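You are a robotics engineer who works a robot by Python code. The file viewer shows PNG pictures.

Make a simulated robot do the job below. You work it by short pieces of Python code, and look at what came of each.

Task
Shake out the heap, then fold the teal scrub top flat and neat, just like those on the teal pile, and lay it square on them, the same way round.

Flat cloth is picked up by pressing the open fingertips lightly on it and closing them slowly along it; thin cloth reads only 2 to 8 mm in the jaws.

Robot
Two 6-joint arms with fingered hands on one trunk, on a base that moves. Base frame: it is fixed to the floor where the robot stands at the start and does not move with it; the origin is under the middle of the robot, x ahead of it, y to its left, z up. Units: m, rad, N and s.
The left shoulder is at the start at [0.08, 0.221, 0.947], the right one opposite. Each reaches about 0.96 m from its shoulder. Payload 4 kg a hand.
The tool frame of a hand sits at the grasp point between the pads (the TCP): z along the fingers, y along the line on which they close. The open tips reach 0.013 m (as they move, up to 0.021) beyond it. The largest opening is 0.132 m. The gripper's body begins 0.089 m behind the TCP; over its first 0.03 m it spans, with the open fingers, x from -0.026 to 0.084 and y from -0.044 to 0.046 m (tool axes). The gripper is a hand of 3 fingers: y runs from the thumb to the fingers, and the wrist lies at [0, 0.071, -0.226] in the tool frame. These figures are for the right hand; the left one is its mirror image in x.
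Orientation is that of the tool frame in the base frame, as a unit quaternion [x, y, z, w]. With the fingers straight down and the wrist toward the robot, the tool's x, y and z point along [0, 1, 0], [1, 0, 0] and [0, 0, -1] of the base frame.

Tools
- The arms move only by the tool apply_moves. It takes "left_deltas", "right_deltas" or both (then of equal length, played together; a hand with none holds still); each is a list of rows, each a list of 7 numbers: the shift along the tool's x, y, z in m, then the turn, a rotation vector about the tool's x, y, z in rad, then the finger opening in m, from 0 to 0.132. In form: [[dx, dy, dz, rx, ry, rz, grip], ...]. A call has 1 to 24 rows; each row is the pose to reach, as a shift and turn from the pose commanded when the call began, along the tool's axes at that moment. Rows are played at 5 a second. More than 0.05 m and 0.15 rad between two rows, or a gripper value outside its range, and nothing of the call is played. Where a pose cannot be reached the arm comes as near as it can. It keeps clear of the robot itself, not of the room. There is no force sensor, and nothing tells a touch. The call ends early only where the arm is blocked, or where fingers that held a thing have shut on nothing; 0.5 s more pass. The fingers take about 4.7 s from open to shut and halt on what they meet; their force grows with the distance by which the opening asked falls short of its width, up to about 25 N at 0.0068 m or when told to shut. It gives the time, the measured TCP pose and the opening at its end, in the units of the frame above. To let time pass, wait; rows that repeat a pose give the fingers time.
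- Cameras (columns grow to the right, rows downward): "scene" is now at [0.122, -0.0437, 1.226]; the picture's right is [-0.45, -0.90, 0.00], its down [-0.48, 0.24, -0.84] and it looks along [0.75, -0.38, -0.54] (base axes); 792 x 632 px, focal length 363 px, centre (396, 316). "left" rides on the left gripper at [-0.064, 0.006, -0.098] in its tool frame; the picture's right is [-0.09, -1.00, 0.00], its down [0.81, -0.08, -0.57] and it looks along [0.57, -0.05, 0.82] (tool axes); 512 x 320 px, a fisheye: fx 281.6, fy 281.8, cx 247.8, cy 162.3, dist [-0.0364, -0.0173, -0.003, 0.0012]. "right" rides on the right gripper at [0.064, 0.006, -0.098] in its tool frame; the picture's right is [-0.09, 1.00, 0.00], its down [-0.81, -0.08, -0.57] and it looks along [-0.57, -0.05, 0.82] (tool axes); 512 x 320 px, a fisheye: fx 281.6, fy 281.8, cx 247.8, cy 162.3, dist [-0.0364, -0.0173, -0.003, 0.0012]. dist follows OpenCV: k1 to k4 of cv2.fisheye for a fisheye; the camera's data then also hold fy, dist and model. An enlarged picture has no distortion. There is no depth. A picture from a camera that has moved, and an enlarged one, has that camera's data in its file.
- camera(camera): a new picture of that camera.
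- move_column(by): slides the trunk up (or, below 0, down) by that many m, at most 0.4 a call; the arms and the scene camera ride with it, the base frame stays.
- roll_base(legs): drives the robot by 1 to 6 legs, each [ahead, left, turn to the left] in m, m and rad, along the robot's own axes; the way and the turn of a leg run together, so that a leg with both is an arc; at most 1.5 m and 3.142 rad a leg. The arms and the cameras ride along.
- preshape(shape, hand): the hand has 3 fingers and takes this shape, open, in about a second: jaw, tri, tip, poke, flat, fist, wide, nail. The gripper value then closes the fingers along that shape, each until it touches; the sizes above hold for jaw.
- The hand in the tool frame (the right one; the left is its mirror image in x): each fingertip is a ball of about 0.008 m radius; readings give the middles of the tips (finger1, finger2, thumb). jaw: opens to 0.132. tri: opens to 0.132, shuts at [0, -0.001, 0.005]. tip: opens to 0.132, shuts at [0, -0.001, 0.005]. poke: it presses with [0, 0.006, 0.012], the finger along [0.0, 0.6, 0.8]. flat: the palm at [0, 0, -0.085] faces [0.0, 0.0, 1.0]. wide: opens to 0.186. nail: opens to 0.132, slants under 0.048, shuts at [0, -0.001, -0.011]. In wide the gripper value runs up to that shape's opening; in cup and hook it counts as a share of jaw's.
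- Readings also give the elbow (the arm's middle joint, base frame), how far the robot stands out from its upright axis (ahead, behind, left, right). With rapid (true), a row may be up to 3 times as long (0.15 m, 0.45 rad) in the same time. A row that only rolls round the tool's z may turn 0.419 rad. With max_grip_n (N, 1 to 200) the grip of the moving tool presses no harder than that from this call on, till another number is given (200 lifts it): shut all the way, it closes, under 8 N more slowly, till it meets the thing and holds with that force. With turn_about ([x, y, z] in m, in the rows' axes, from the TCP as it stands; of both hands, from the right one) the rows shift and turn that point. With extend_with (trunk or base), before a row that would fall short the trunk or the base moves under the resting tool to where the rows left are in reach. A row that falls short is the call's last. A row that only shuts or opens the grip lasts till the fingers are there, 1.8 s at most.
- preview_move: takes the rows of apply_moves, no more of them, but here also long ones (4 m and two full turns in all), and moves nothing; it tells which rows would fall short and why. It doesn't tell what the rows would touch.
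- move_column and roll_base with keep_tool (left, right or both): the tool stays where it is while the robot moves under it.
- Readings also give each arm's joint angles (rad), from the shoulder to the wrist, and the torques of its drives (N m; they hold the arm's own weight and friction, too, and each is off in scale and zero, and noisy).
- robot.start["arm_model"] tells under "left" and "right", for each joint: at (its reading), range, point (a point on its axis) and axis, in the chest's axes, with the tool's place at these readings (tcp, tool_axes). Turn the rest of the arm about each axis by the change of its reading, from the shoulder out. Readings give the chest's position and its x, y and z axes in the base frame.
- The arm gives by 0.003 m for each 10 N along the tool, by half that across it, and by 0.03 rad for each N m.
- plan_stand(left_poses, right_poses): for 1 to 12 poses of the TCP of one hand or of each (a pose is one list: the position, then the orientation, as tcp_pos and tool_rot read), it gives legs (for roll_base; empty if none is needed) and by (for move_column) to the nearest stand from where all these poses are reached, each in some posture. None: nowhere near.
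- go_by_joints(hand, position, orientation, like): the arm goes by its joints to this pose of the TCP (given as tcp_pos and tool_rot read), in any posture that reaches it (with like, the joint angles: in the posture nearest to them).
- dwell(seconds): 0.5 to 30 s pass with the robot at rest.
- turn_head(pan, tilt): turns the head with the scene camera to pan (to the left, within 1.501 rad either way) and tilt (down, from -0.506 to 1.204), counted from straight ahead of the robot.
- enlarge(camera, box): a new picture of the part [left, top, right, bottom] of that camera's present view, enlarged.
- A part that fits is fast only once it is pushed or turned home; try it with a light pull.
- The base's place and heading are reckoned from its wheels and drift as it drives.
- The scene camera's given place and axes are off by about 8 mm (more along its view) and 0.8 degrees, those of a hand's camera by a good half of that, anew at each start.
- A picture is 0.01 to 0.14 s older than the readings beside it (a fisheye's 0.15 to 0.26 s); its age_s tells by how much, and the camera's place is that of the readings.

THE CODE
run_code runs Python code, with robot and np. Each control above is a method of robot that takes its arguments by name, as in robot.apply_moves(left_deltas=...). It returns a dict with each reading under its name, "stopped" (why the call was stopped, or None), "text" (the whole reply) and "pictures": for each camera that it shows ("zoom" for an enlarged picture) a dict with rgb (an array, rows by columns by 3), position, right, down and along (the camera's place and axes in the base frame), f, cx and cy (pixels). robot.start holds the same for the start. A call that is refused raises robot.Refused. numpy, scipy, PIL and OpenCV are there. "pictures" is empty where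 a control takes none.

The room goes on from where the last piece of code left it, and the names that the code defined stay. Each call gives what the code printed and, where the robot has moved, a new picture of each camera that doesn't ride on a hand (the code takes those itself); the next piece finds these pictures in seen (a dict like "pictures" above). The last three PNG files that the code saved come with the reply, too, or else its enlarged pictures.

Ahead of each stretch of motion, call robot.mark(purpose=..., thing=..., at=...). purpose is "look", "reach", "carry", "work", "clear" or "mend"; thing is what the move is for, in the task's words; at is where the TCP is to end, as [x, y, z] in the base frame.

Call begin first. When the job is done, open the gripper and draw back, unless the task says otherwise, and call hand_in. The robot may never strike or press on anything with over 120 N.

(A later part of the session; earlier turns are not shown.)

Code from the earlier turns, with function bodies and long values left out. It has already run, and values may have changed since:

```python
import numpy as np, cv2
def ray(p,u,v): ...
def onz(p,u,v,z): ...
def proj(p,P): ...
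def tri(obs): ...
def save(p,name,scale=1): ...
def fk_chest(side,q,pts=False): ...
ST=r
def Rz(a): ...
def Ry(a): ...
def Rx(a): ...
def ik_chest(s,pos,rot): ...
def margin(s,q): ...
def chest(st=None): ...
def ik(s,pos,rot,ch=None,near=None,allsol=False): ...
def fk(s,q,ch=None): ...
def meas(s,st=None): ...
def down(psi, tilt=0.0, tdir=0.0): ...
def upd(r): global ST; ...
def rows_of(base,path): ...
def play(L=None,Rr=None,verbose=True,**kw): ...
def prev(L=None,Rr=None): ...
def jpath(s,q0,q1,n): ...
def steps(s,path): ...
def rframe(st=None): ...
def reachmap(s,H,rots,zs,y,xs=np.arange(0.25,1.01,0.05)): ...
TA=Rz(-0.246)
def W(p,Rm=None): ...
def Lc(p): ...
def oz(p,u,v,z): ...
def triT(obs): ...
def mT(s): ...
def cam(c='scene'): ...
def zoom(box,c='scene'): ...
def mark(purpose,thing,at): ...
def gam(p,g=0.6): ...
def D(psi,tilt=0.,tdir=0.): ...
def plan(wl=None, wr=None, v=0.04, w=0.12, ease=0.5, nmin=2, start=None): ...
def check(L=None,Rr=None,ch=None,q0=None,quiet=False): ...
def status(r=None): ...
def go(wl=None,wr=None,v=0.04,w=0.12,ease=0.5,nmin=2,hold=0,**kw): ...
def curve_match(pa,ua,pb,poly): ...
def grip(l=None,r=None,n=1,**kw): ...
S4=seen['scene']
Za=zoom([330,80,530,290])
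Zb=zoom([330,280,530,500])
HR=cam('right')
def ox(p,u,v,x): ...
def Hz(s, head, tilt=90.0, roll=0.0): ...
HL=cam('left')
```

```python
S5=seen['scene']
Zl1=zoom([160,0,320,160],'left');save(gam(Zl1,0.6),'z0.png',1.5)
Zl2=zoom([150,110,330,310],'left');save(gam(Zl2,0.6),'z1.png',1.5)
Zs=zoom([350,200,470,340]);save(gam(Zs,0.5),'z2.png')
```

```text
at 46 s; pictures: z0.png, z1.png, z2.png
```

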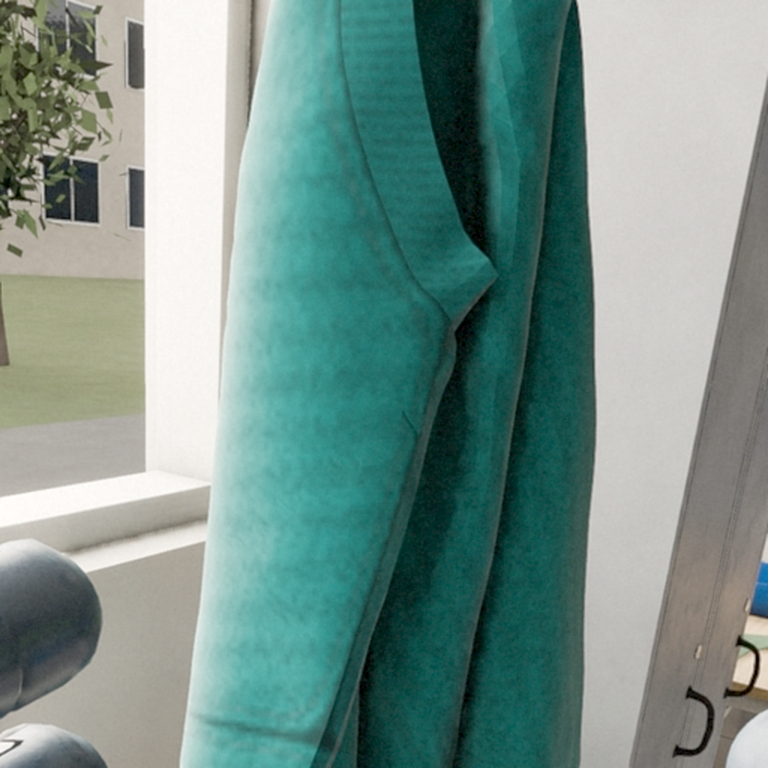

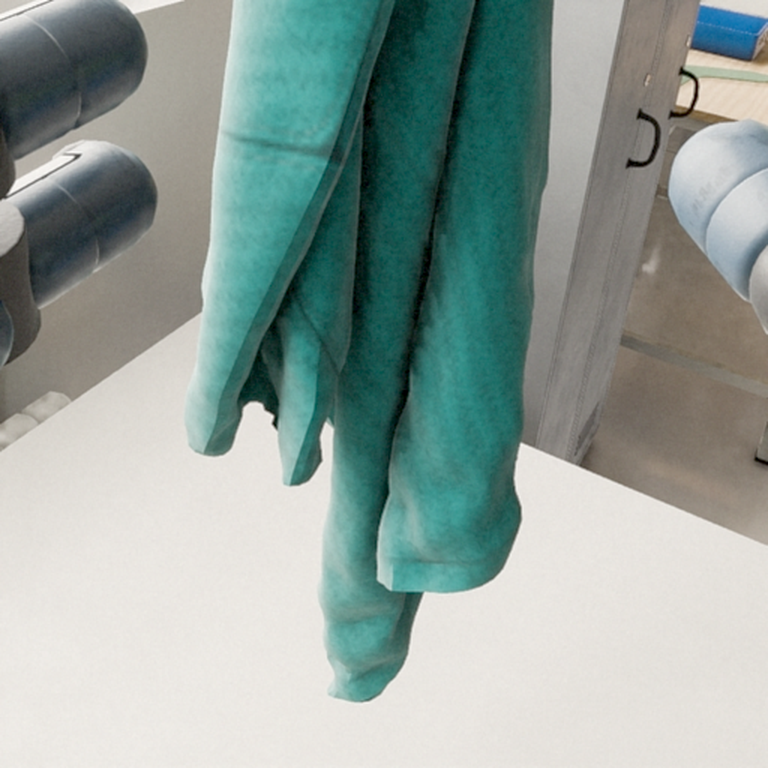

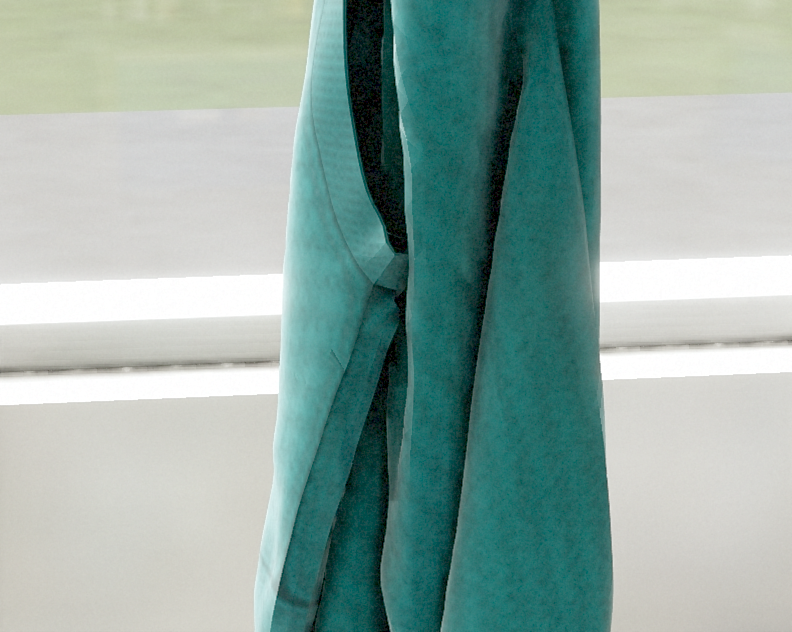

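```python
k=1/1.5
print('neck pt',triT([(Zl1,495*k,275*k),(Zs,400,254)]))
print('band base',triT([(Zl1,452*k,325*k),(Zs,385,288)]))
print('arm seam',triT([(Zl2,338*k,160*k),(Zs,290,602)]))
print('sleeve end',triT([(Zl2,215*k,452*k),(Zb,262,308)]))
inner=[(345,0),(346,60),(352,130),(365,190),(385,235),(395,250)]
for ua in [(415,5),(425,100),(445,185),(470,240)]:
    print('neckline',curve_match(Zl1,(ua[0]*k,ua[1]*k),Zs,inner))
print('hem1',triT([(Zl2,385*k,588*k),(Zb,325,500)]))
print('hem2',triT([(Zl2,345*k,698*k),(Zb,372,592)]))
Zt=zoom([380,90,480,200]);save(gam(Zt,0.45),'z2.png')
```

```text
neck pt (array([ 0.6222, -0.0771,  1.4607]), array([0.0011, 0.0011]))
band base (array([ 0.6323, -0.0739,  1.4463]), array([0.0015, 0.0015]))
arm seam (array([ 0.6462, -0.0431,  1.321 ]), array([0.0015, 0.0015]))
sleeve end (array([ 0.7012, -0.0391,  1.1592]), array([0.0006, 0.0006]))
neckline (array([ 0.6464, -0.0625,  1.5219]), np.float64(0.0), array([346.,  35.]))
neckline (array([ 0.6419, -0.0635,  1.5015]), np.float64(0.0001), array([350., 105.]))
neckline (array([ 0.6353, -0.0664,  1.4824]), np.float64(0.0), array([361., 172.]))
neckline (array([ 0.6284, -0.0707,  1.4699]), np.float64(0.0001), array([377., 217.]))
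hem1 (array([ 0.6204, -0.0777,  1.069 ]), array([0.0081, 0.0081]))
hem2 (array([ 0.6604, -0.1208,  0.9096]), array([0.0052, 0.0052]))
at 46 s; pictures: z2.png
```

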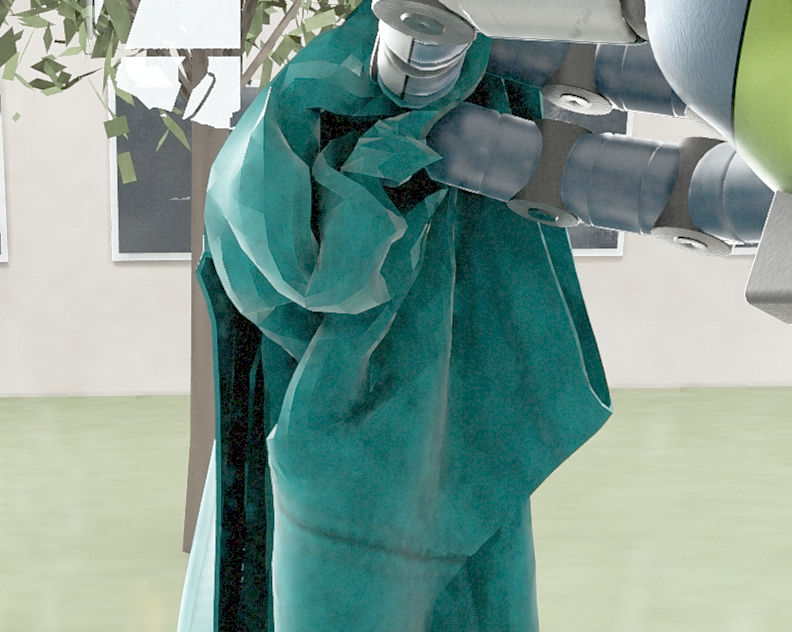

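```python
def rayT(p,u,v):
    o,d=ray(p,u,v);return Lc(o),d@TA
# silhouette rays near z=1.53
for n,p,uv in (('Lcam left',Zl1,(272*k,3*k)),('Lcam band',Zl1,(415*k,3*k)),('Lcam bandseam',Zl1,(340*k,3*k)),('Lcam fold',Zl1,(480*k,3*k)),('Lcam right',Zl1,(575*k,3*k))):
    o,d=rayT(p,*uv);print(n,[np.round(o+d*(y-o[1])/d[1],3) for y in (-0.05,-0.08,-0.11)])
for n,p,uv in (('S left',Zs,(316,10)),('S fold',Zs,(392,10)),('S right',Zs,(598,10))):
    print(n,[np.round(ox(p,*uv,x),3) for x in (0.6,0.65,0.7)])
print(curve_match(Zl1,(342*k,30*k),Zs,[(320,0),(312,40),(312,110),(325,190)]))
def hand_pts(s,p,Rm,g):
    m=1 if s=='right' else -1;h=g/2+0.008
    return dict(f1=p+Rm@[0.012,h,0.005],f2=p+Rm@[-0.012,h,0.005],th=p+Rm@[0,-h,0.004],cam=p+Rm@[0.064*m,0.006,-0.098],wrist=p+Rm@[0,0.071,-0.226])
Rl=Hz('left',-62,95)
print(hand_pts('left',np.array([0.668,-0.078,1.535]),Rl,0.07))
L,Rr=plan([([0.63,-0.005,1.53],Rl,0.075),([0.668,-0.078,1.535],Rl,0.07)],None);check(L,Rr)
```

```text
Lcam left [array([ 0.681, -0.05 ,  1.52 ]), array([ 0.702, -0.08 ,  1.525]), array([ 0.722, -0.11 ,  1.531])]
Lcam band [array([ 0.64, -0.05,  1.52]), array([ 0.656, -0.08 ,  1.526]), array([ 0.672, -0.11 ,  1.531])]
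Lcam bandseam [array([ 0.661, -0.05 ,  1.52 ]), array([ 0.679, -0.08 ,  1.525]), array([ 0.698, -0.11 ,  1.531])]
Lcam fold [array([ 0.622, -0.05 ,  1.52 ]), array([ 0.637, -0.08 ,  1.526]), array([ 0.651, -0.11 ,  1.531])]
Lcam right [array([ 0.598, -0.05 ,  1.52 ]), array([ 0.61 , -0.08 ,  1.526]), array([ 0.622, -0.11 ,  1.532])]
S left [array([ 0.6  , -0.049,  1.539]), array([ 0.65 , -0.054,  1.529]), array([ 0.7  , -0.058,  1.519])]
S fold [array([ 0.6  , -0.07 ,  1.539]), array([ 0.65 , -0.077,  1.529]), array([ 0.7  , -0.084,  1.518])]
S right [array([ 0.6  , -0.129,  1.537]), array([ 0.65 , -0.142,  1.527]), array([ 0.7  , -0.155,  1.517])]
(array([ 0.6621, -0.0536,  1.5149]), np.float64(0.0001), array([312.,  47.]))
{'f1': array([ 0.7088, -0.0631,  1.5235]), 'f2': array([ 0.7078, -0.0613,  1.5474]), 'th': array([ 0.6319, -0.1017,  1.5353]), 'cam': array([0.6248, 0.0159, 1.5902]), 'wrist': array([0.625 , 0.1541, 1.5153])}
left rows 8 bad [] margin 0.38 maxdq 0.09 elbow z 1.10 q [-0.13  1.15  0.    1.52  1.68 -1.55  1.04]
at 46 s; pictures: none, as the robot has not moved
```

```python
mark('reach','scrub top, below the collar, to change hands',[0.668,-0.08,1.535])
Rl=Hz('left',-70,93)
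go([([0.635,0.005,1.525],Rl,0.072),([0.668,-0.081,1.535],Rl,0.07)],None,v=0.035)
HL=cam('left');save(gam(HL,0.6),'left0.png',2)
grip(l=0.0,n=2)
HL=cam('left');save(gam(HL,0.6),'left.png',2)
```

```text
left rows 10 bad [] margin 0.31 maxdq 0.09 elbow z 1.10 q [-0.12  1.22  0.    1.36  1.79 -1.66  0.99]
  >> ["left joints allow a turn about the tool's z of: [1.047, -1.745]"]
t 49.0 stopped None base [-0.     -0.0003] 0.0 chest z 1.3472
  left [ 0.6671 -0.0809  1.5362] w 0.0706 q [-0.115, 1.216, 0.0, 1.386, 1.789, -1.653, 1.007]
  right [ 0.624  -0.1175  1.6549] w 0.0047 q [0.147, 1.339, 0.0, 1.939, 1.225, -1.424, 1.998]
t 52.9 stopped None base [-0.     -0.0003] 0.0 chest z 1.3472
  left [ 0.667  -0.0808  1.5363] w 0.0 q [-0.115, 1.216, 0.0, 1.386, 1.789, -1.653, 1.007]
  right [ 0.624  -0.1175  1.6549] w 0.0047 q [0.147, 1.339, 0.0, 1.939, 1.225, -1.424, 1.998]
at 53 s; pictures: scene, left0.png, left.png
```

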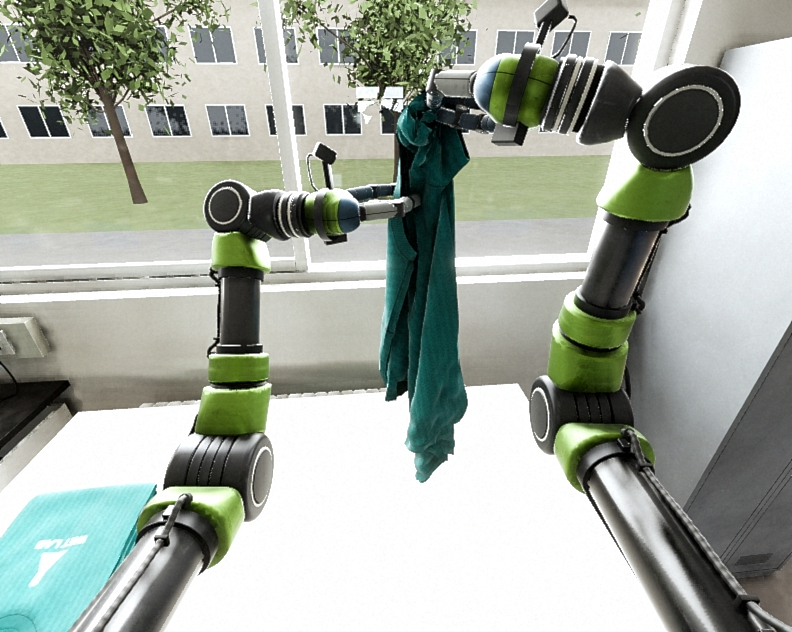

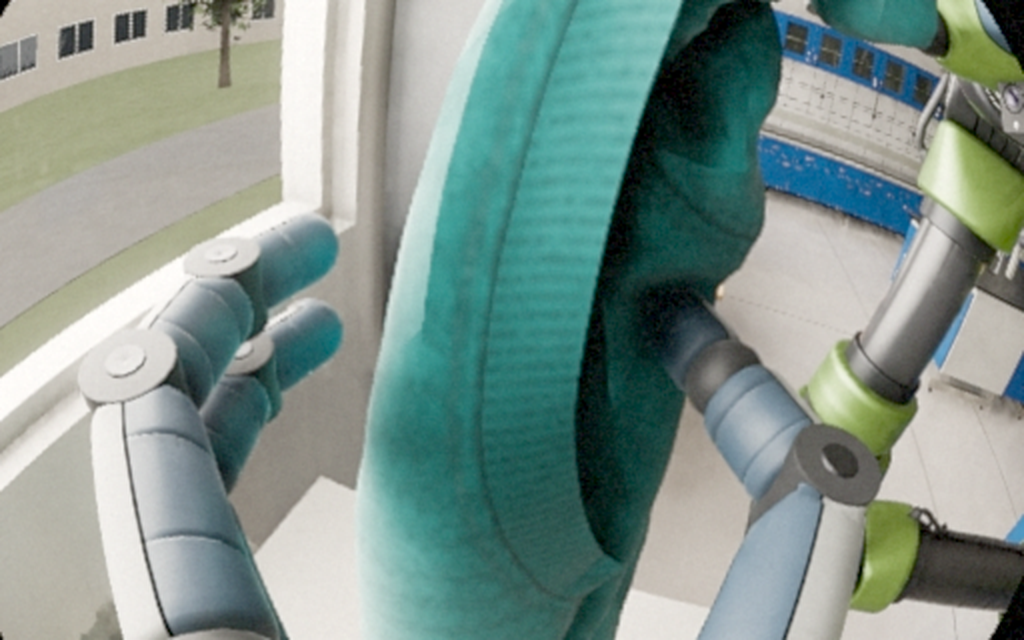

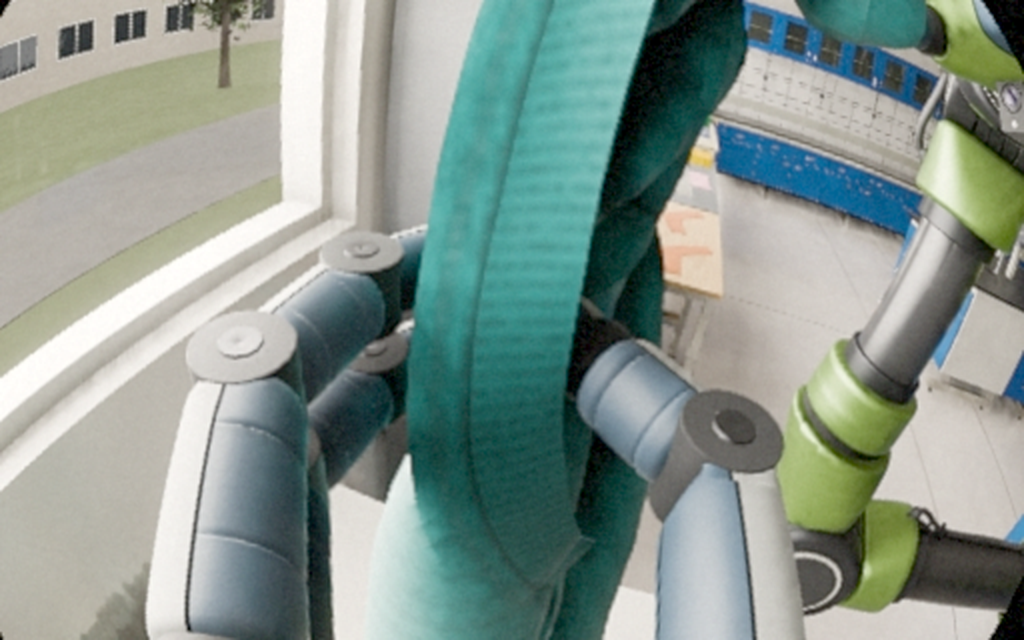

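```python
print(ST['left_fingertips'],ST['right_fingertips'])
print(ST['text'])
Zt=zoom([370,165,460,245]);save(gam(Zt,0.45),'z2.png')
Zl=zoom([170,80,330,240],'left');save(gam(Zl,0.5),'z1.png',1.5)
```

```text
[[-0.0119, 0.0117, 0.0064], [0.0122, 0.0107, 0.0072], [0.0006, -0.0093, 0.0059]] [[0.0119, -0.0003, 0.0039], [-0.0114, -0.0021, 0.0019], [-0.0005, -0.0162, 0.0031]]
clock: 52.9
left_tcp_pos: [0.606, -0.6486, 1.5363]
left_tool_rot: [0.46, 0.511, -0.486, 0.54]
left_width: 0.0
left_shape: jaw
left_fingertips: [[-0.0119, 0.0117, 0.0064], [0.0122, 0.0107, 0.0072], [0.0006, -0.0093, 0.0059]]
left_joint angles: [-0.115, 1.216, 0.0, 1.386, 1.789, -1.653, 1.007]
left_joint torques: [-0.4, 22.88, 0.26, 5.52, 0.68, 0.71, -0.08]
left_elbow: [0.453, -0.341, 1.253]
right_tcp_pos: [0.5554, -0.6737, 1.6549]
right_tool_rot: [0.719, -0.058, 0.667, -0.185]
right_width: 0.0047
right_shape: jaw
right_fingertips: [[0.0119, -0.0003, 0.0039], [-0.0114, -0.0021, 0.0019], [-0.0005, -0.0162, 0.0031]]
right_joint angles: [0.147, 1.339, 0.0, 1.939, 1.225, -1.424, 1.998]
right_joint torques: [-0.19, 20.31, 0.73, 0.34, -0.04, 1.33, -0.23]
right_elbow: [0.348, -0.783, 1.298]
left joints allow a turn about the tool's z of: [1.047, -1.745]
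trunk travel left (down, up): [-0.6, 0.24]
robot x, y, heading: [-0.0213, -0.4081, -0.246]
stands out: [0.72, 0.29, 0.3, 0.33]
chest position: [-0.0152, -0.4071, 1.3472]
chest axes: [[0.9693, -0.246, -0.004], [0.246, 0.9693, 0.0005], [0.0038, -0.0015, 1.0]]
head pan, tilt: [-0.098, 0.499]
at 54 s; pictures: z2.png, z1.png
```

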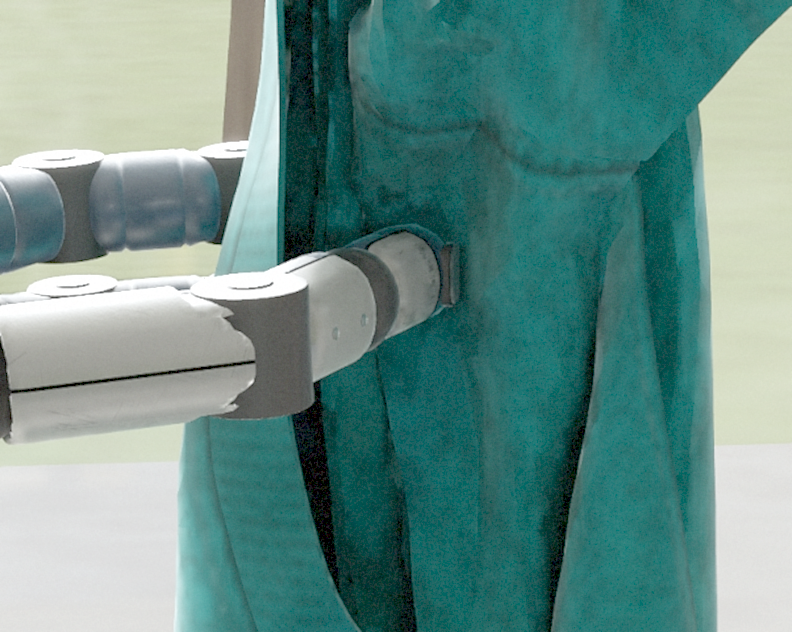

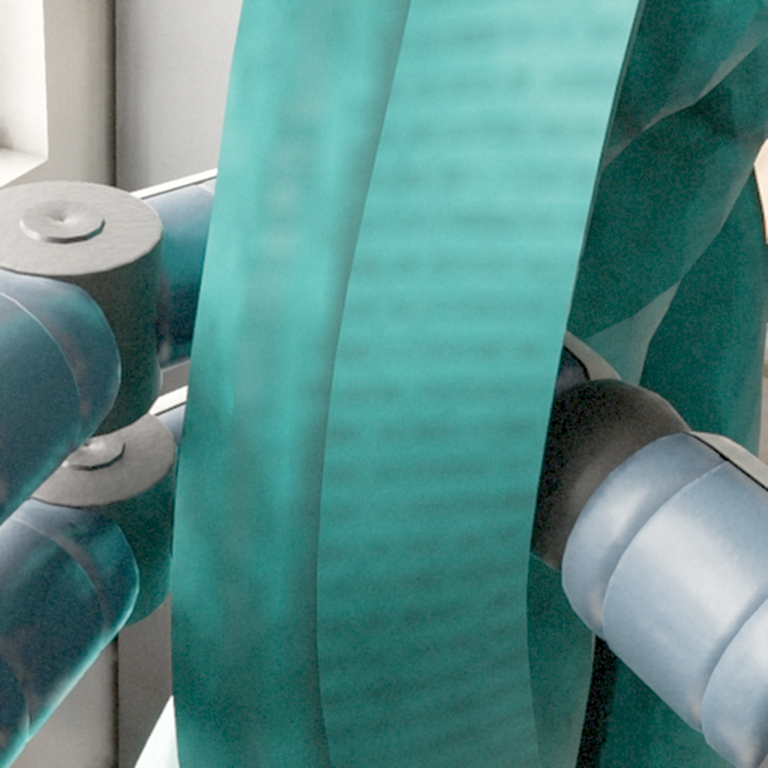

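```python
mark('work','scrub top, change hands',[0.668,-0.06,1.58])
go([([0.667,-0.055,1.585],)],None,v=0.02)
print(ST['left_fingertips'])
HL=cam('left');save(gam(HL,0.6),'left.png',2)
```

```text
left rows 4 bad [] margin 0.34 maxdq 0.03 elbow z 1.26 q [-0.07  1.33  0.    1.3   1.83 -1.67  1.04]
  >> ["left joints allow a turn about the tool's z of: [0.873, -1.745]"]
t 55.2 stopped None base [-0.     -0.0003] 0.0 chest z 1.3472
  left [ 0.6668 -0.0555  1.5847] w 0.0 q [-0.072, 1.326, 0.0, 1.316, 1.831, -1.665, 1.051]
  right [ 0.6239 -0.1173  1.6551] w 0.0047 q [0.147, 1.339, 0.0, 1.941, 1.227, -1.424, 1.997]
[[-0.0119, 0.0117, 0.0064], [0.0122, 0.0107, 0.0072], [0.0006, -0.0093, 0.0059]]
at 55 s; pictures: scene, left.png
```

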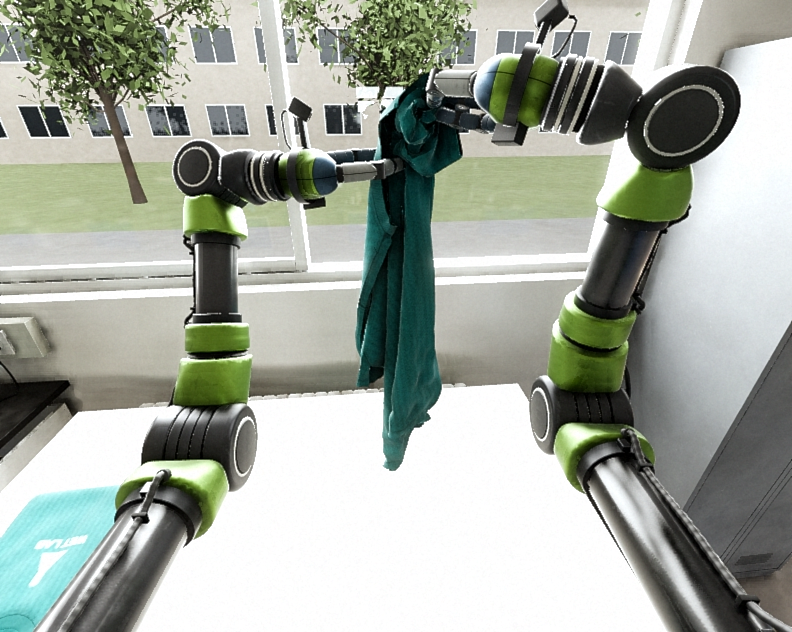

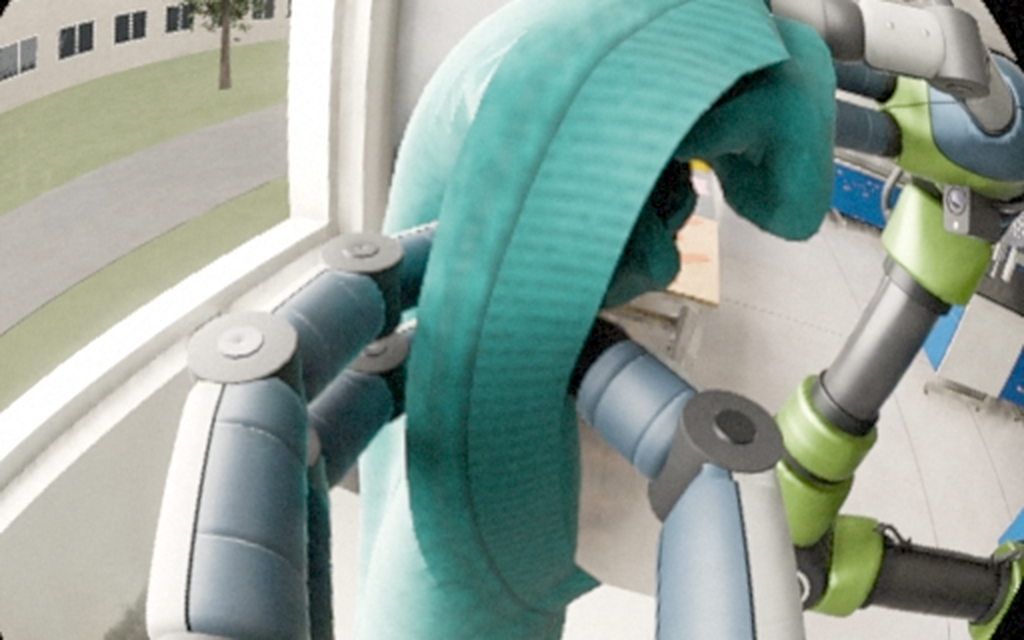

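```python
mark('reach','lower shoulder of the scrub top',[0.68,0.01,1.41])
grip(r=0.06)
Rr0=mT('right')[1]
wl=[([0.67,-0.05,1.59],),([0.685,-0.035,1.61],Hz('left',-64,93)),([0.70,-0.02,1.63],Hz('left',-58,93))]
wr=[([0.585,-0.17,1.655],None,0.06),([0.56,-0.17,1.54],Hz('right',32,92),0.055),([0.555,-0.06,1.42],Hz('right',30,95),0.05)]
L,Rr=plan(wl,wr,v=0.035)
if check(L,Rr): play(L,Rr)
HR=cam('right');save(gam(HR,0.6),'right.png',2)
```

```text
t 56.5 stopped None base [-0.     -0.0003] 0.0 chest z 1.3472
  left [ 0.667  -0.0551  1.5848] w 0.0 q [-0.072, 1.326, 0.0, 1.316, 1.831, -1.665, 1.051]
  right [ 0.6239 -0.1173  1.6551] w 0.0608 q [0.147, 1.339, 0.0, 1.941, 1.227, -1.424, 1.997]
left rows 13 bad [] margin 0.33 maxdq 0.02 elbow z 1.29 q [-0.02  1.41  0.    1.28  1.69 -1.59  1.09]
right rows 13 bad [] margin 0.12 maxdq 0.12 elbow z 1.06 q [ 0.04  0.62  0.    2.44  1.28 -1.48  1.43]
  >> ["left joints allow a turn about the tool's z of: [1.047, -1.571]", "right joints allow a turn about the tool's z of: [1.571, -0.698]"]
t 59.9 stopped None base [-0.     -0.0003] 0.0 chest z 1.3472
  left [ 0.6999 -0.0199  1.6301] w 0.0 q [-0.024, 1.41, 0.0, 1.3, 1.689, -1.578, 1.108]
  right [ 0.5546 -0.0603  1.4203] w 0.0503 q [0.049, 0.623, 0.0, 2.45, 1.281, -1.489, 1.447]
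at 60 s; pictures: scene, right.png
```

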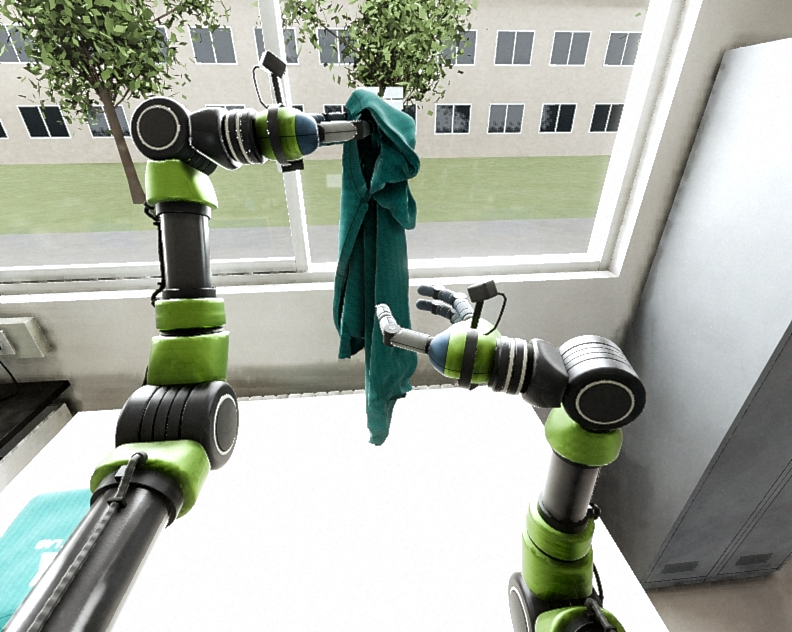

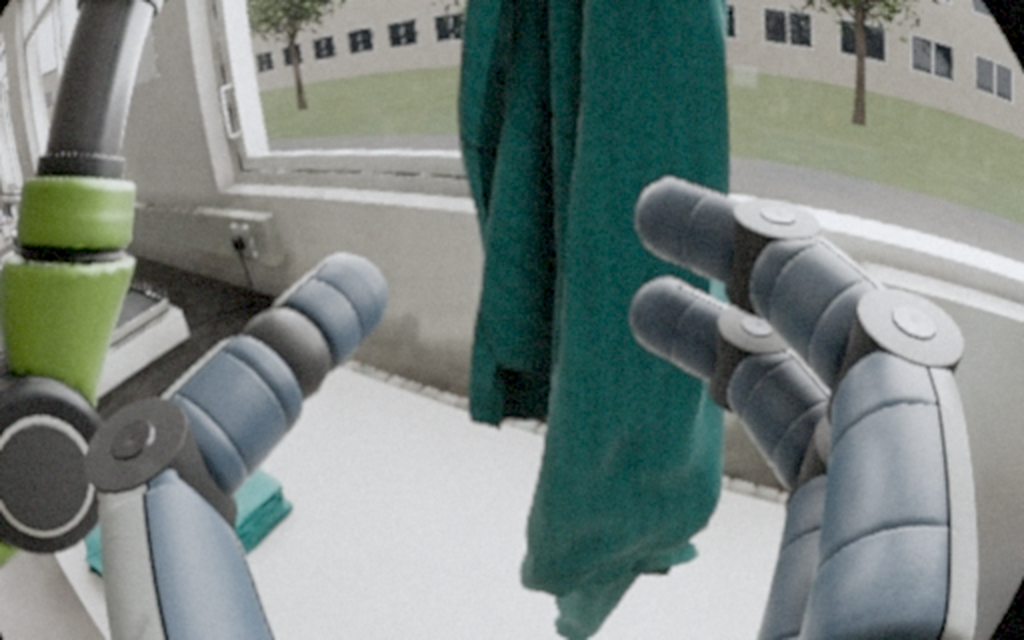

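```python
Zs=zoom([315,215,425,365]);save(gam(Zs,0.5),'z0.png')
Zr=zoom([200,0,340,140],'right');save(gam(Zr,0.45),'z1.png',1.5)
Zs2=zoom([320,80,440,240]);save(gam(Zs2,0.5),'z2.png')
```

```text
at 61 s; pictures: z0.png, z1.png, z2.png
```

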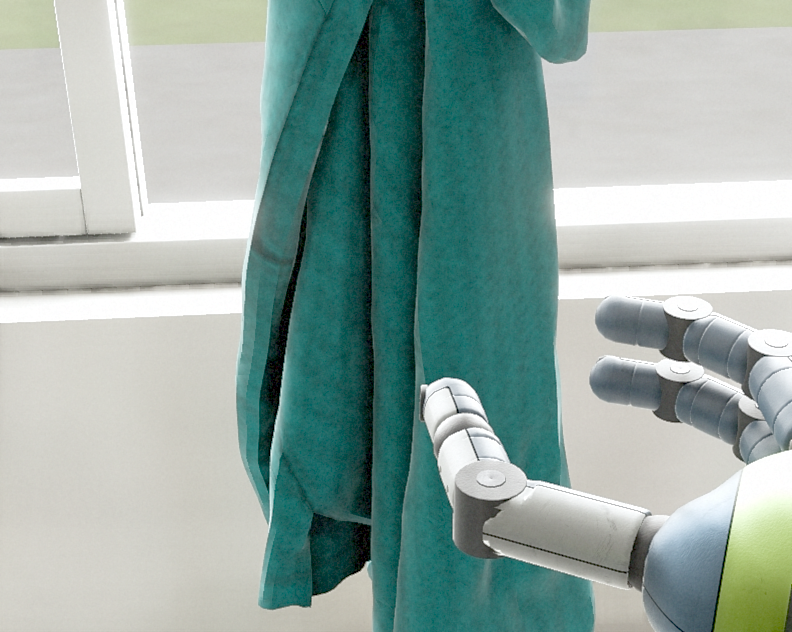

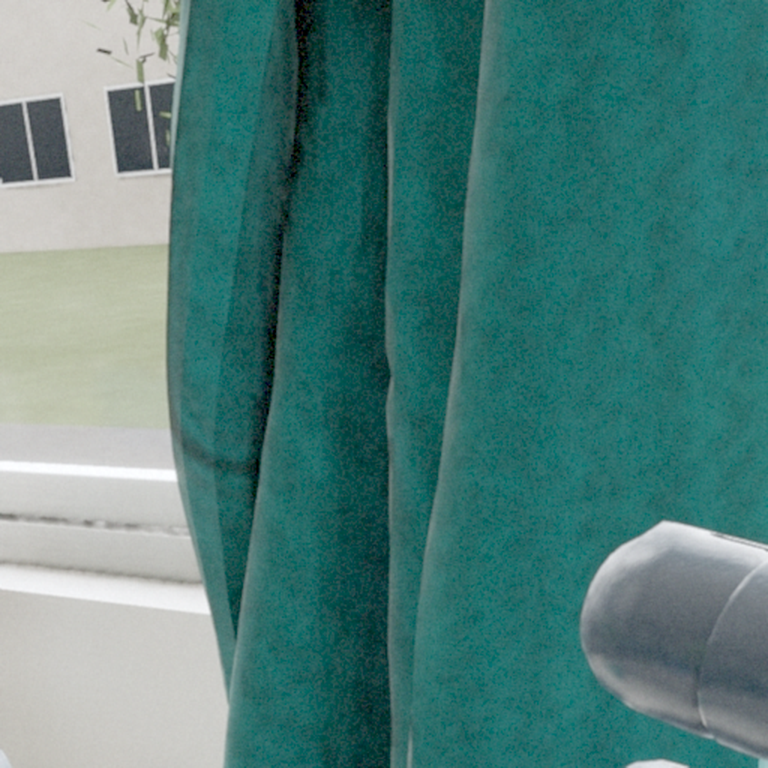

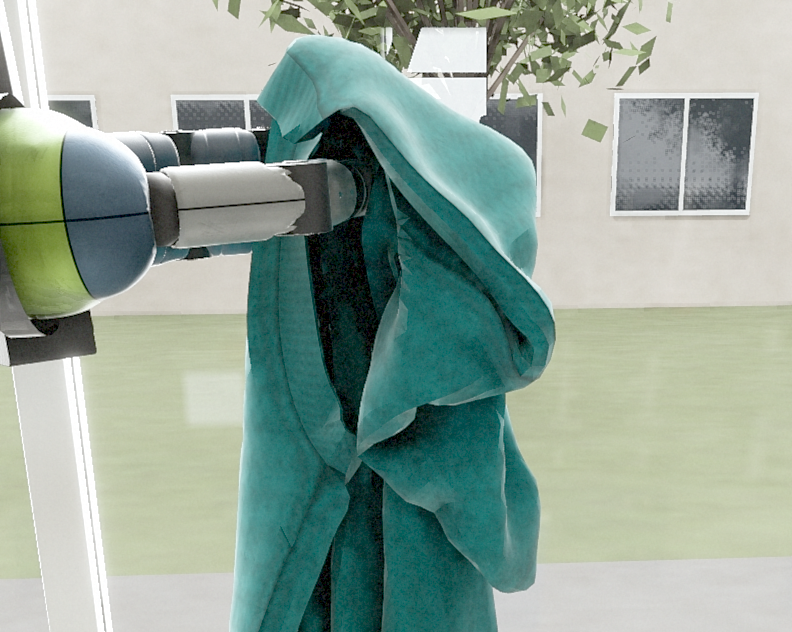

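```python
print('seam L',triT([(Zs,254,247),(Zr,178*k,440*k)]))
print('seam mid',triT([(Zs,277,261),(Zr,220*k,465*k)]))
print('seam R',triT([(Zs,294,263),(Zr,255*k,468*k)]))
f2=[(335,110),(320,150),(308,230),(298,300),(287,370),(275,470)]
for ua in [(290,200),(270,420),(245,580)]: print('fold2',curve_match(Zr,(ua[0]*k,ua[1]*k),Zs,f2))
f3=[(370,0),(370,150),(372,300),(373,500)]
for ua in [(388,200),(388,420),(388,600)]: print('fold3',curve_match(Zr,(ua[0]*k,ua[1]*k),Zs,f3))
f4=[(425,0),(424,150),(418,300),(412,450)]
for ua in [(470,200),(447,420),(422,600)]: print('fold4',curve_match(Zr,(ua[0]*k,ua[1]*k),Zs,f4))
rm=[(350,10),(320,90),(295,180),(278,260),(265,340),(256,420)]
for ua in [(265,50),(238,200),(222,350),(220,465),(228,560)]: print('ridge',curve_match(Zr,(ua[0]*k,ua[1]*k),Zs,rm))
# calibration check on the right thumb tip
p,Rm=meas('right');ft=np.array(ST['right_fingertips']);T=p+ft@Rm.T
print(proj(Zs,T),proj(HR,T)*2)
```

```text
seam L (array([0.6744, 0.031 , 1.4216]), array([0.0049, 0.0049]))
seam mid (array([0.6755, 0.0228, 1.416 ]), array([0.0057, 0.0057]))
seam R (array([0.6777, 0.0165, 1.4146]), array([0.0062, 0.0062]))
fold2 (array([0.675 , 0.    , 1.4663]), np.float64(0.0001), array([334., 113.]))
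fold2 (array([0.6793, 0.0102, 1.4294]), np.float64(0.0), array([311., 207.]))
fold2 (array([0.6747, 0.0164, 1.3993]), np.float64(0.0), array([300., 287.]))
fold3 (array([ 0.6855, -0.0131,  1.4647]), np.float64(0.0001), array([370., 108.]))
fold3 (array([ 0.6852, -0.0118,  1.429 ]), np.float64(0.0003), array([371., 200.]))
fold3 (array([ 0.6841, -0.0109,  1.3948]), np.float64(0.0003), array([372., 285.]))
fold4 (array([ 0.6749, -0.0324,  1.4645]), np.float64(0.0002), array([424., 115.]))
fold4 (array([ 0.6686, -0.0305,  1.4321]), np.float64(0.0003), array([422., 208.]))
fold4 (array([ 0.6625, -0.0281,  1.4035]), np.float64(0.0003), array([419., 285.]))
ridge (array([ 0.6695, -0.0004,  1.4874]), np.float64(0.0), array([332.,  59.]))
ridge (array([0.6703, 0.0074, 1.4672]), np.float64(0.0002), array([313., 115.]))
ridge (array([0.6728, 0.0151, 1.4433]), np.float64(0.0002), array([296., 178.]))
ridge (array([0.6766, 0.0208, 1.4214]), np.float64(0.0), array([284., 231.]))
ridge (array([0.6836, 0.0258, 1.4002]), np.float64(0.0002), array([275., 276.]))
[[616.9293 305.7366]
 [607.5675 369.9721]
 [442.3906 395.1671]] [[650.0644 237.8592]
 [639.968  329.4909]
 [346.0222 310.5225]]
at 61 s; pictures: none, as the robot has not moved
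```

```python
wl=[([0.735,-0.10,1.63],Hz('left',-33,93))]
wr=[([0.615,-0.055,1.425],Hz('right',-10,95),0.036)]
L,Rr=plan(wl,wr,v=0.02,w=0.07)
if check(L,Rr): play(L,Rr)
upd(robot.dwell(seconds=1.0))
HR=cam('right');save(gam(HR,0.5),'right.png',2)
```

```text
left rows 11 bad [] margin 0.44 maxdq 0.07 elbow z 1.31 q [-0.27  1.36  0.    1.45  1.04 -1.36  1.25]
right rows 11 bad [] margin 0.08 maxdq 0.13 elbow z 1.06 q [-0.42  0.64  0.    2.4   0.11 -1.4   1.5 ]
  >> ["left joints allow a turn about the tool's z of: [1.745, -1.222]", "right joints allow a turn about the tool's z of: [1.222, -0.873]"]
t 64.1 stopped None base [-0.     -0.0003] 0.0 chest z 1.3472
  left [ 0.7354 -0.0998  1.6295] w 0.0 q [-0.271, 1.365, 0.0, 1.456, 1.04, -1.365, 1.255]
  right [ 0.6144 -0.0548  1.4251] w 0.0359 q [-0.428, 0.639, 0.0, 2.405, 0.098, -1.4, 1.499]
at 65 s; pictures: scene, right.png
```

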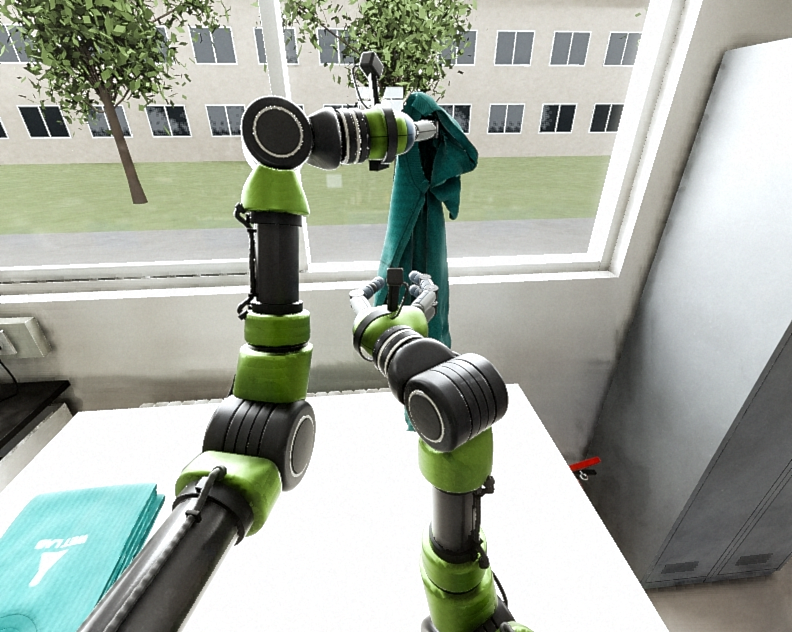

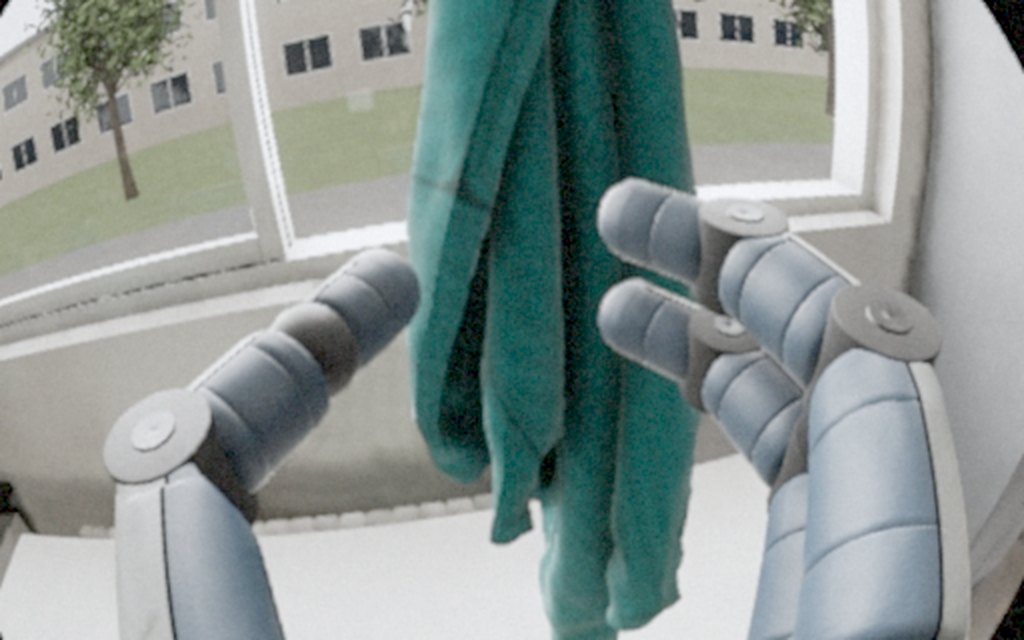

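```python
Zr2=zoom([185,50,305,170],'right');save(gam(Zr2,0.45),'z1.png',1.5)
pl0=np.array([0.6999,-0.0199,1.6301]);pl1=mT('left')[0];Q=Rz(np.radians(25))
def moved(p,uv):
    o,d=rayT(p,*uv);return pl1+Q@(o-pl0),Q@d
def tri_r(rs):
    A=np.zeros((3,3));b=np.zeros(3)
    for o,d in rs:
        M=np.eye(3)-np.outer(d,d);A+=M;b+=M@o
    X=np.linalg.solve(A,b);return X,[round(float(np.linalg.norm(np.cross(X-o,d))),4) for o,d in rs]
print('L',tri_r([moved(Zr,(178*k,440*k)),rayT(HR,457/2,193/2)]))
print('mid',tri_r([moved(Zr,(220*k,465*k)),rayT(HR,482/2,205/2)]))
print('pred',pl1+Q@(np.array([0.676,0.022,1.42])-pl0))
for uv in [(415,177),(457,193),(492,207),(555,215)]:
    print(uv,ox(HR,uv[0]/2,uv[1]/2,0.70),ox(HR,uv[0]/2,uv[1]/2,0.72))
```

```text
L (array([ 0.6983, -0.056 ,  1.4251]), [0.0017, 0.0017])
mid (array([ 0.7023, -0.0645,  1.4193]), [0.0006, 0.0006])
pred [ 0.6959 -0.0721  1.4195]
(415, 177) [ 0.7    -0.0424  1.4343] [ 0.72   -0.0424  1.4295]
(457, 193) [ 0.7    -0.056   1.4264] [ 0.72   -0.0574  1.4207]
(492, 207) [ 0.7    -0.0676  1.4195] [ 0.72   -0.0703  1.4131]
(555, 215) [ 0.7    -0.0902  1.4133] [ 0.72   -0.0953  1.4062]
at 65 s; pictures: z1.png
```

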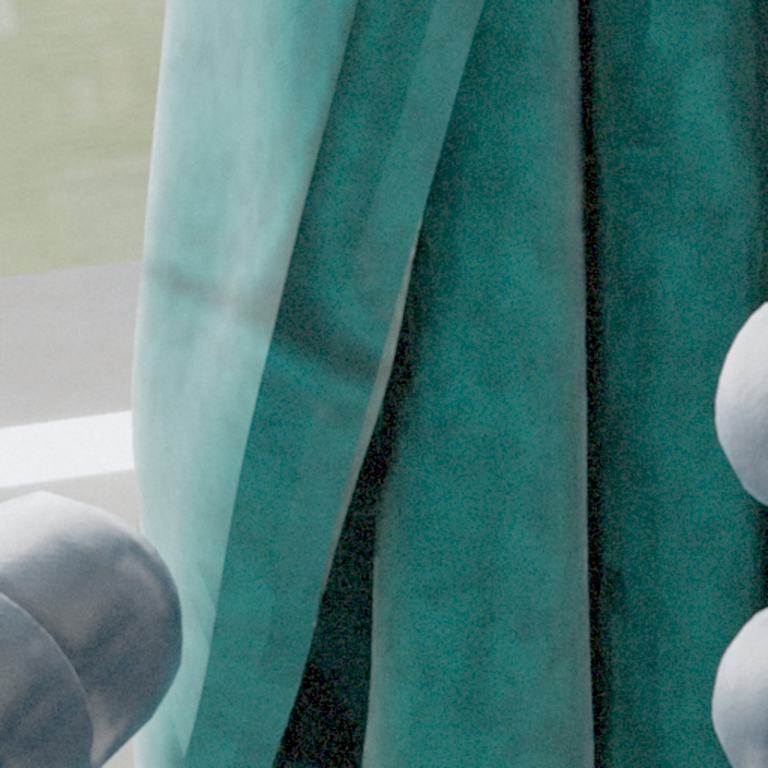

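```python
Rg=Hz('right',-12,95,roll=12)
print(hand_pts('right',np.array([0.713,-0.054,1.412]),Rg,0.026))
go(None,[([0.67,-0.048,1.415],Rg,0.028),([0.713,-0.054,1.412],Rg,0.026)],v=0.016)
HR=cam('right');save(gam(HR,0.5),'right.png',2);print(ST['right_fingertips'])
```

```text
{'f1': array([ 0.7125, -0.0774,  1.4198]), 'f2': array([ 0.7155, -0.073 ,  1.3964]), 'th': array([ 0.7208, -0.0347,  1.4167]), 'cam': array([ 0.6083, -0.0513,  1.4646]), 'wrist': array([ 0.4796, -0.0754,  1.3776])}
right rows 8 bad [] margin 0.20 maxdq 0.08 elbow z 1.06 q [-0.35  0.66  0.    2.1   0.17 -0.99  1.61]
  >> ["right joints allow a turn about the tool's z of: [0.698, -2.269]"]
t 67.6 stopped None base [-0.     -0.0003] 0.0 chest z 1.3472
  left [ 0.7353 -0.0999  1.6296] w 0.0 q [-0.271, 1.365, 0.0, 1.457, 1.04, -1.367, 1.255]
  right [ 0.7138 -0.0546  1.412 ] w 0.0281 q [-0.347, 0.661, 0.0, 2.105, 0.168, -0.995, 1.613]
[[0.0122, 0.0209, 0.0048], [-0.0117, 0.0218, 0.0046], [-0.0002, -0.0218, 0.004]]
at 68 s; pictures: scene, right.png
```

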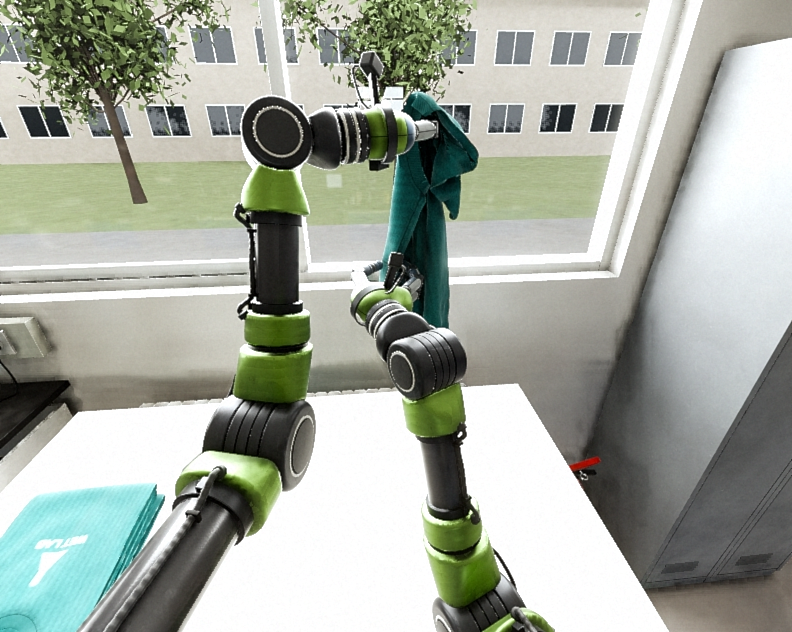

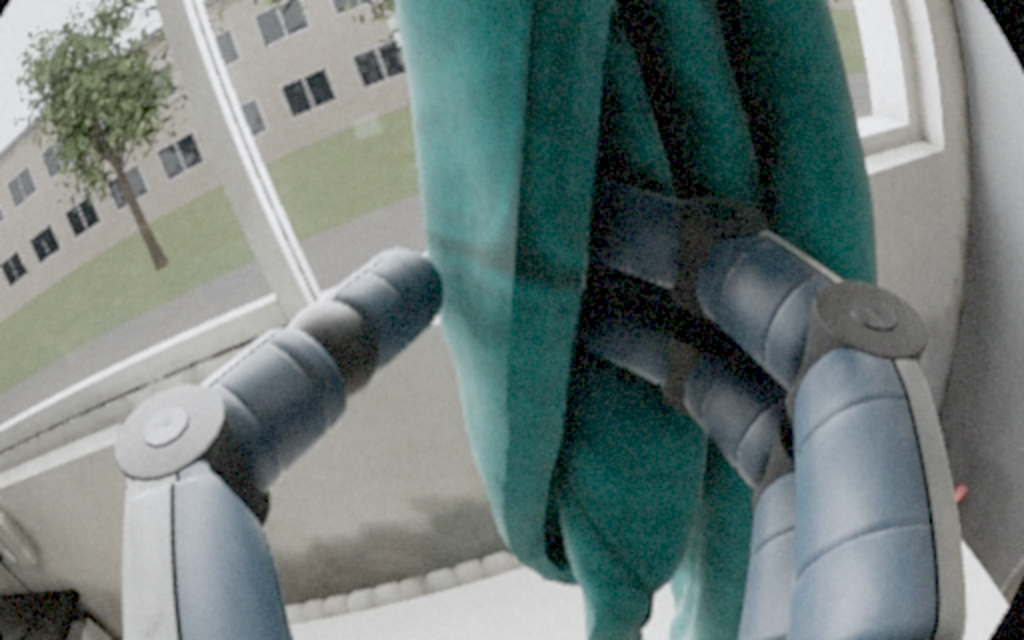

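```python
go(None,[([0.717,-0.052,1.412],Rg,0.018)],v=0.016,nmin=1)
grip(r=0.0)
HR=cam('right');save(gam(HR,0.5),'right.png',2);print(ST['right_fingertips'])
```

```text
right rows 1 bad [] margin 0.48 maxdq 0.02 elbow z 1.08 q [-0.35  0.67  0.    2.08  0.17 -0.98  1.61]
  >> ["right joints allow a turn about the tool's z of: [0.698, -2.094]"]
t 70.1 stopped None base [-0.     -0.0003] 0.0 chest z 1.3472
  left [ 0.7354 -0.0999  1.6296] w 0.0 q [-0.271, 1.365, 0.0, 1.457, 1.04, -1.367, 1.255]
  right [ 0.7166 -0.0518  1.4121] w 0.0144 q [-0.351, 0.667, 0.0, 2.093, 0.164, -0.988, 1.613]
t 70.9 stopped None base [-0.     -0.0003] 0.0 chest z 1.3472
  left [ 0.7353 -0.0999  1.6296] w 0.0 q [-0.271, 1.365, 0.0, 1.457, 1.04, -1.367, 1.255]
  right [ 0.7166 -0.0518  1.4122] w 0.0086 q [-0.351, 0.667, 0.0, 2.093, 0.164, -0.988, 1.613]
[[0.0122, 0.0069, 0.0035], [-0.0116, 0.0068, 0.003], [0.0001, -0.0055, 0.0005]]
at 71 s; pictures: scene, right.png
```

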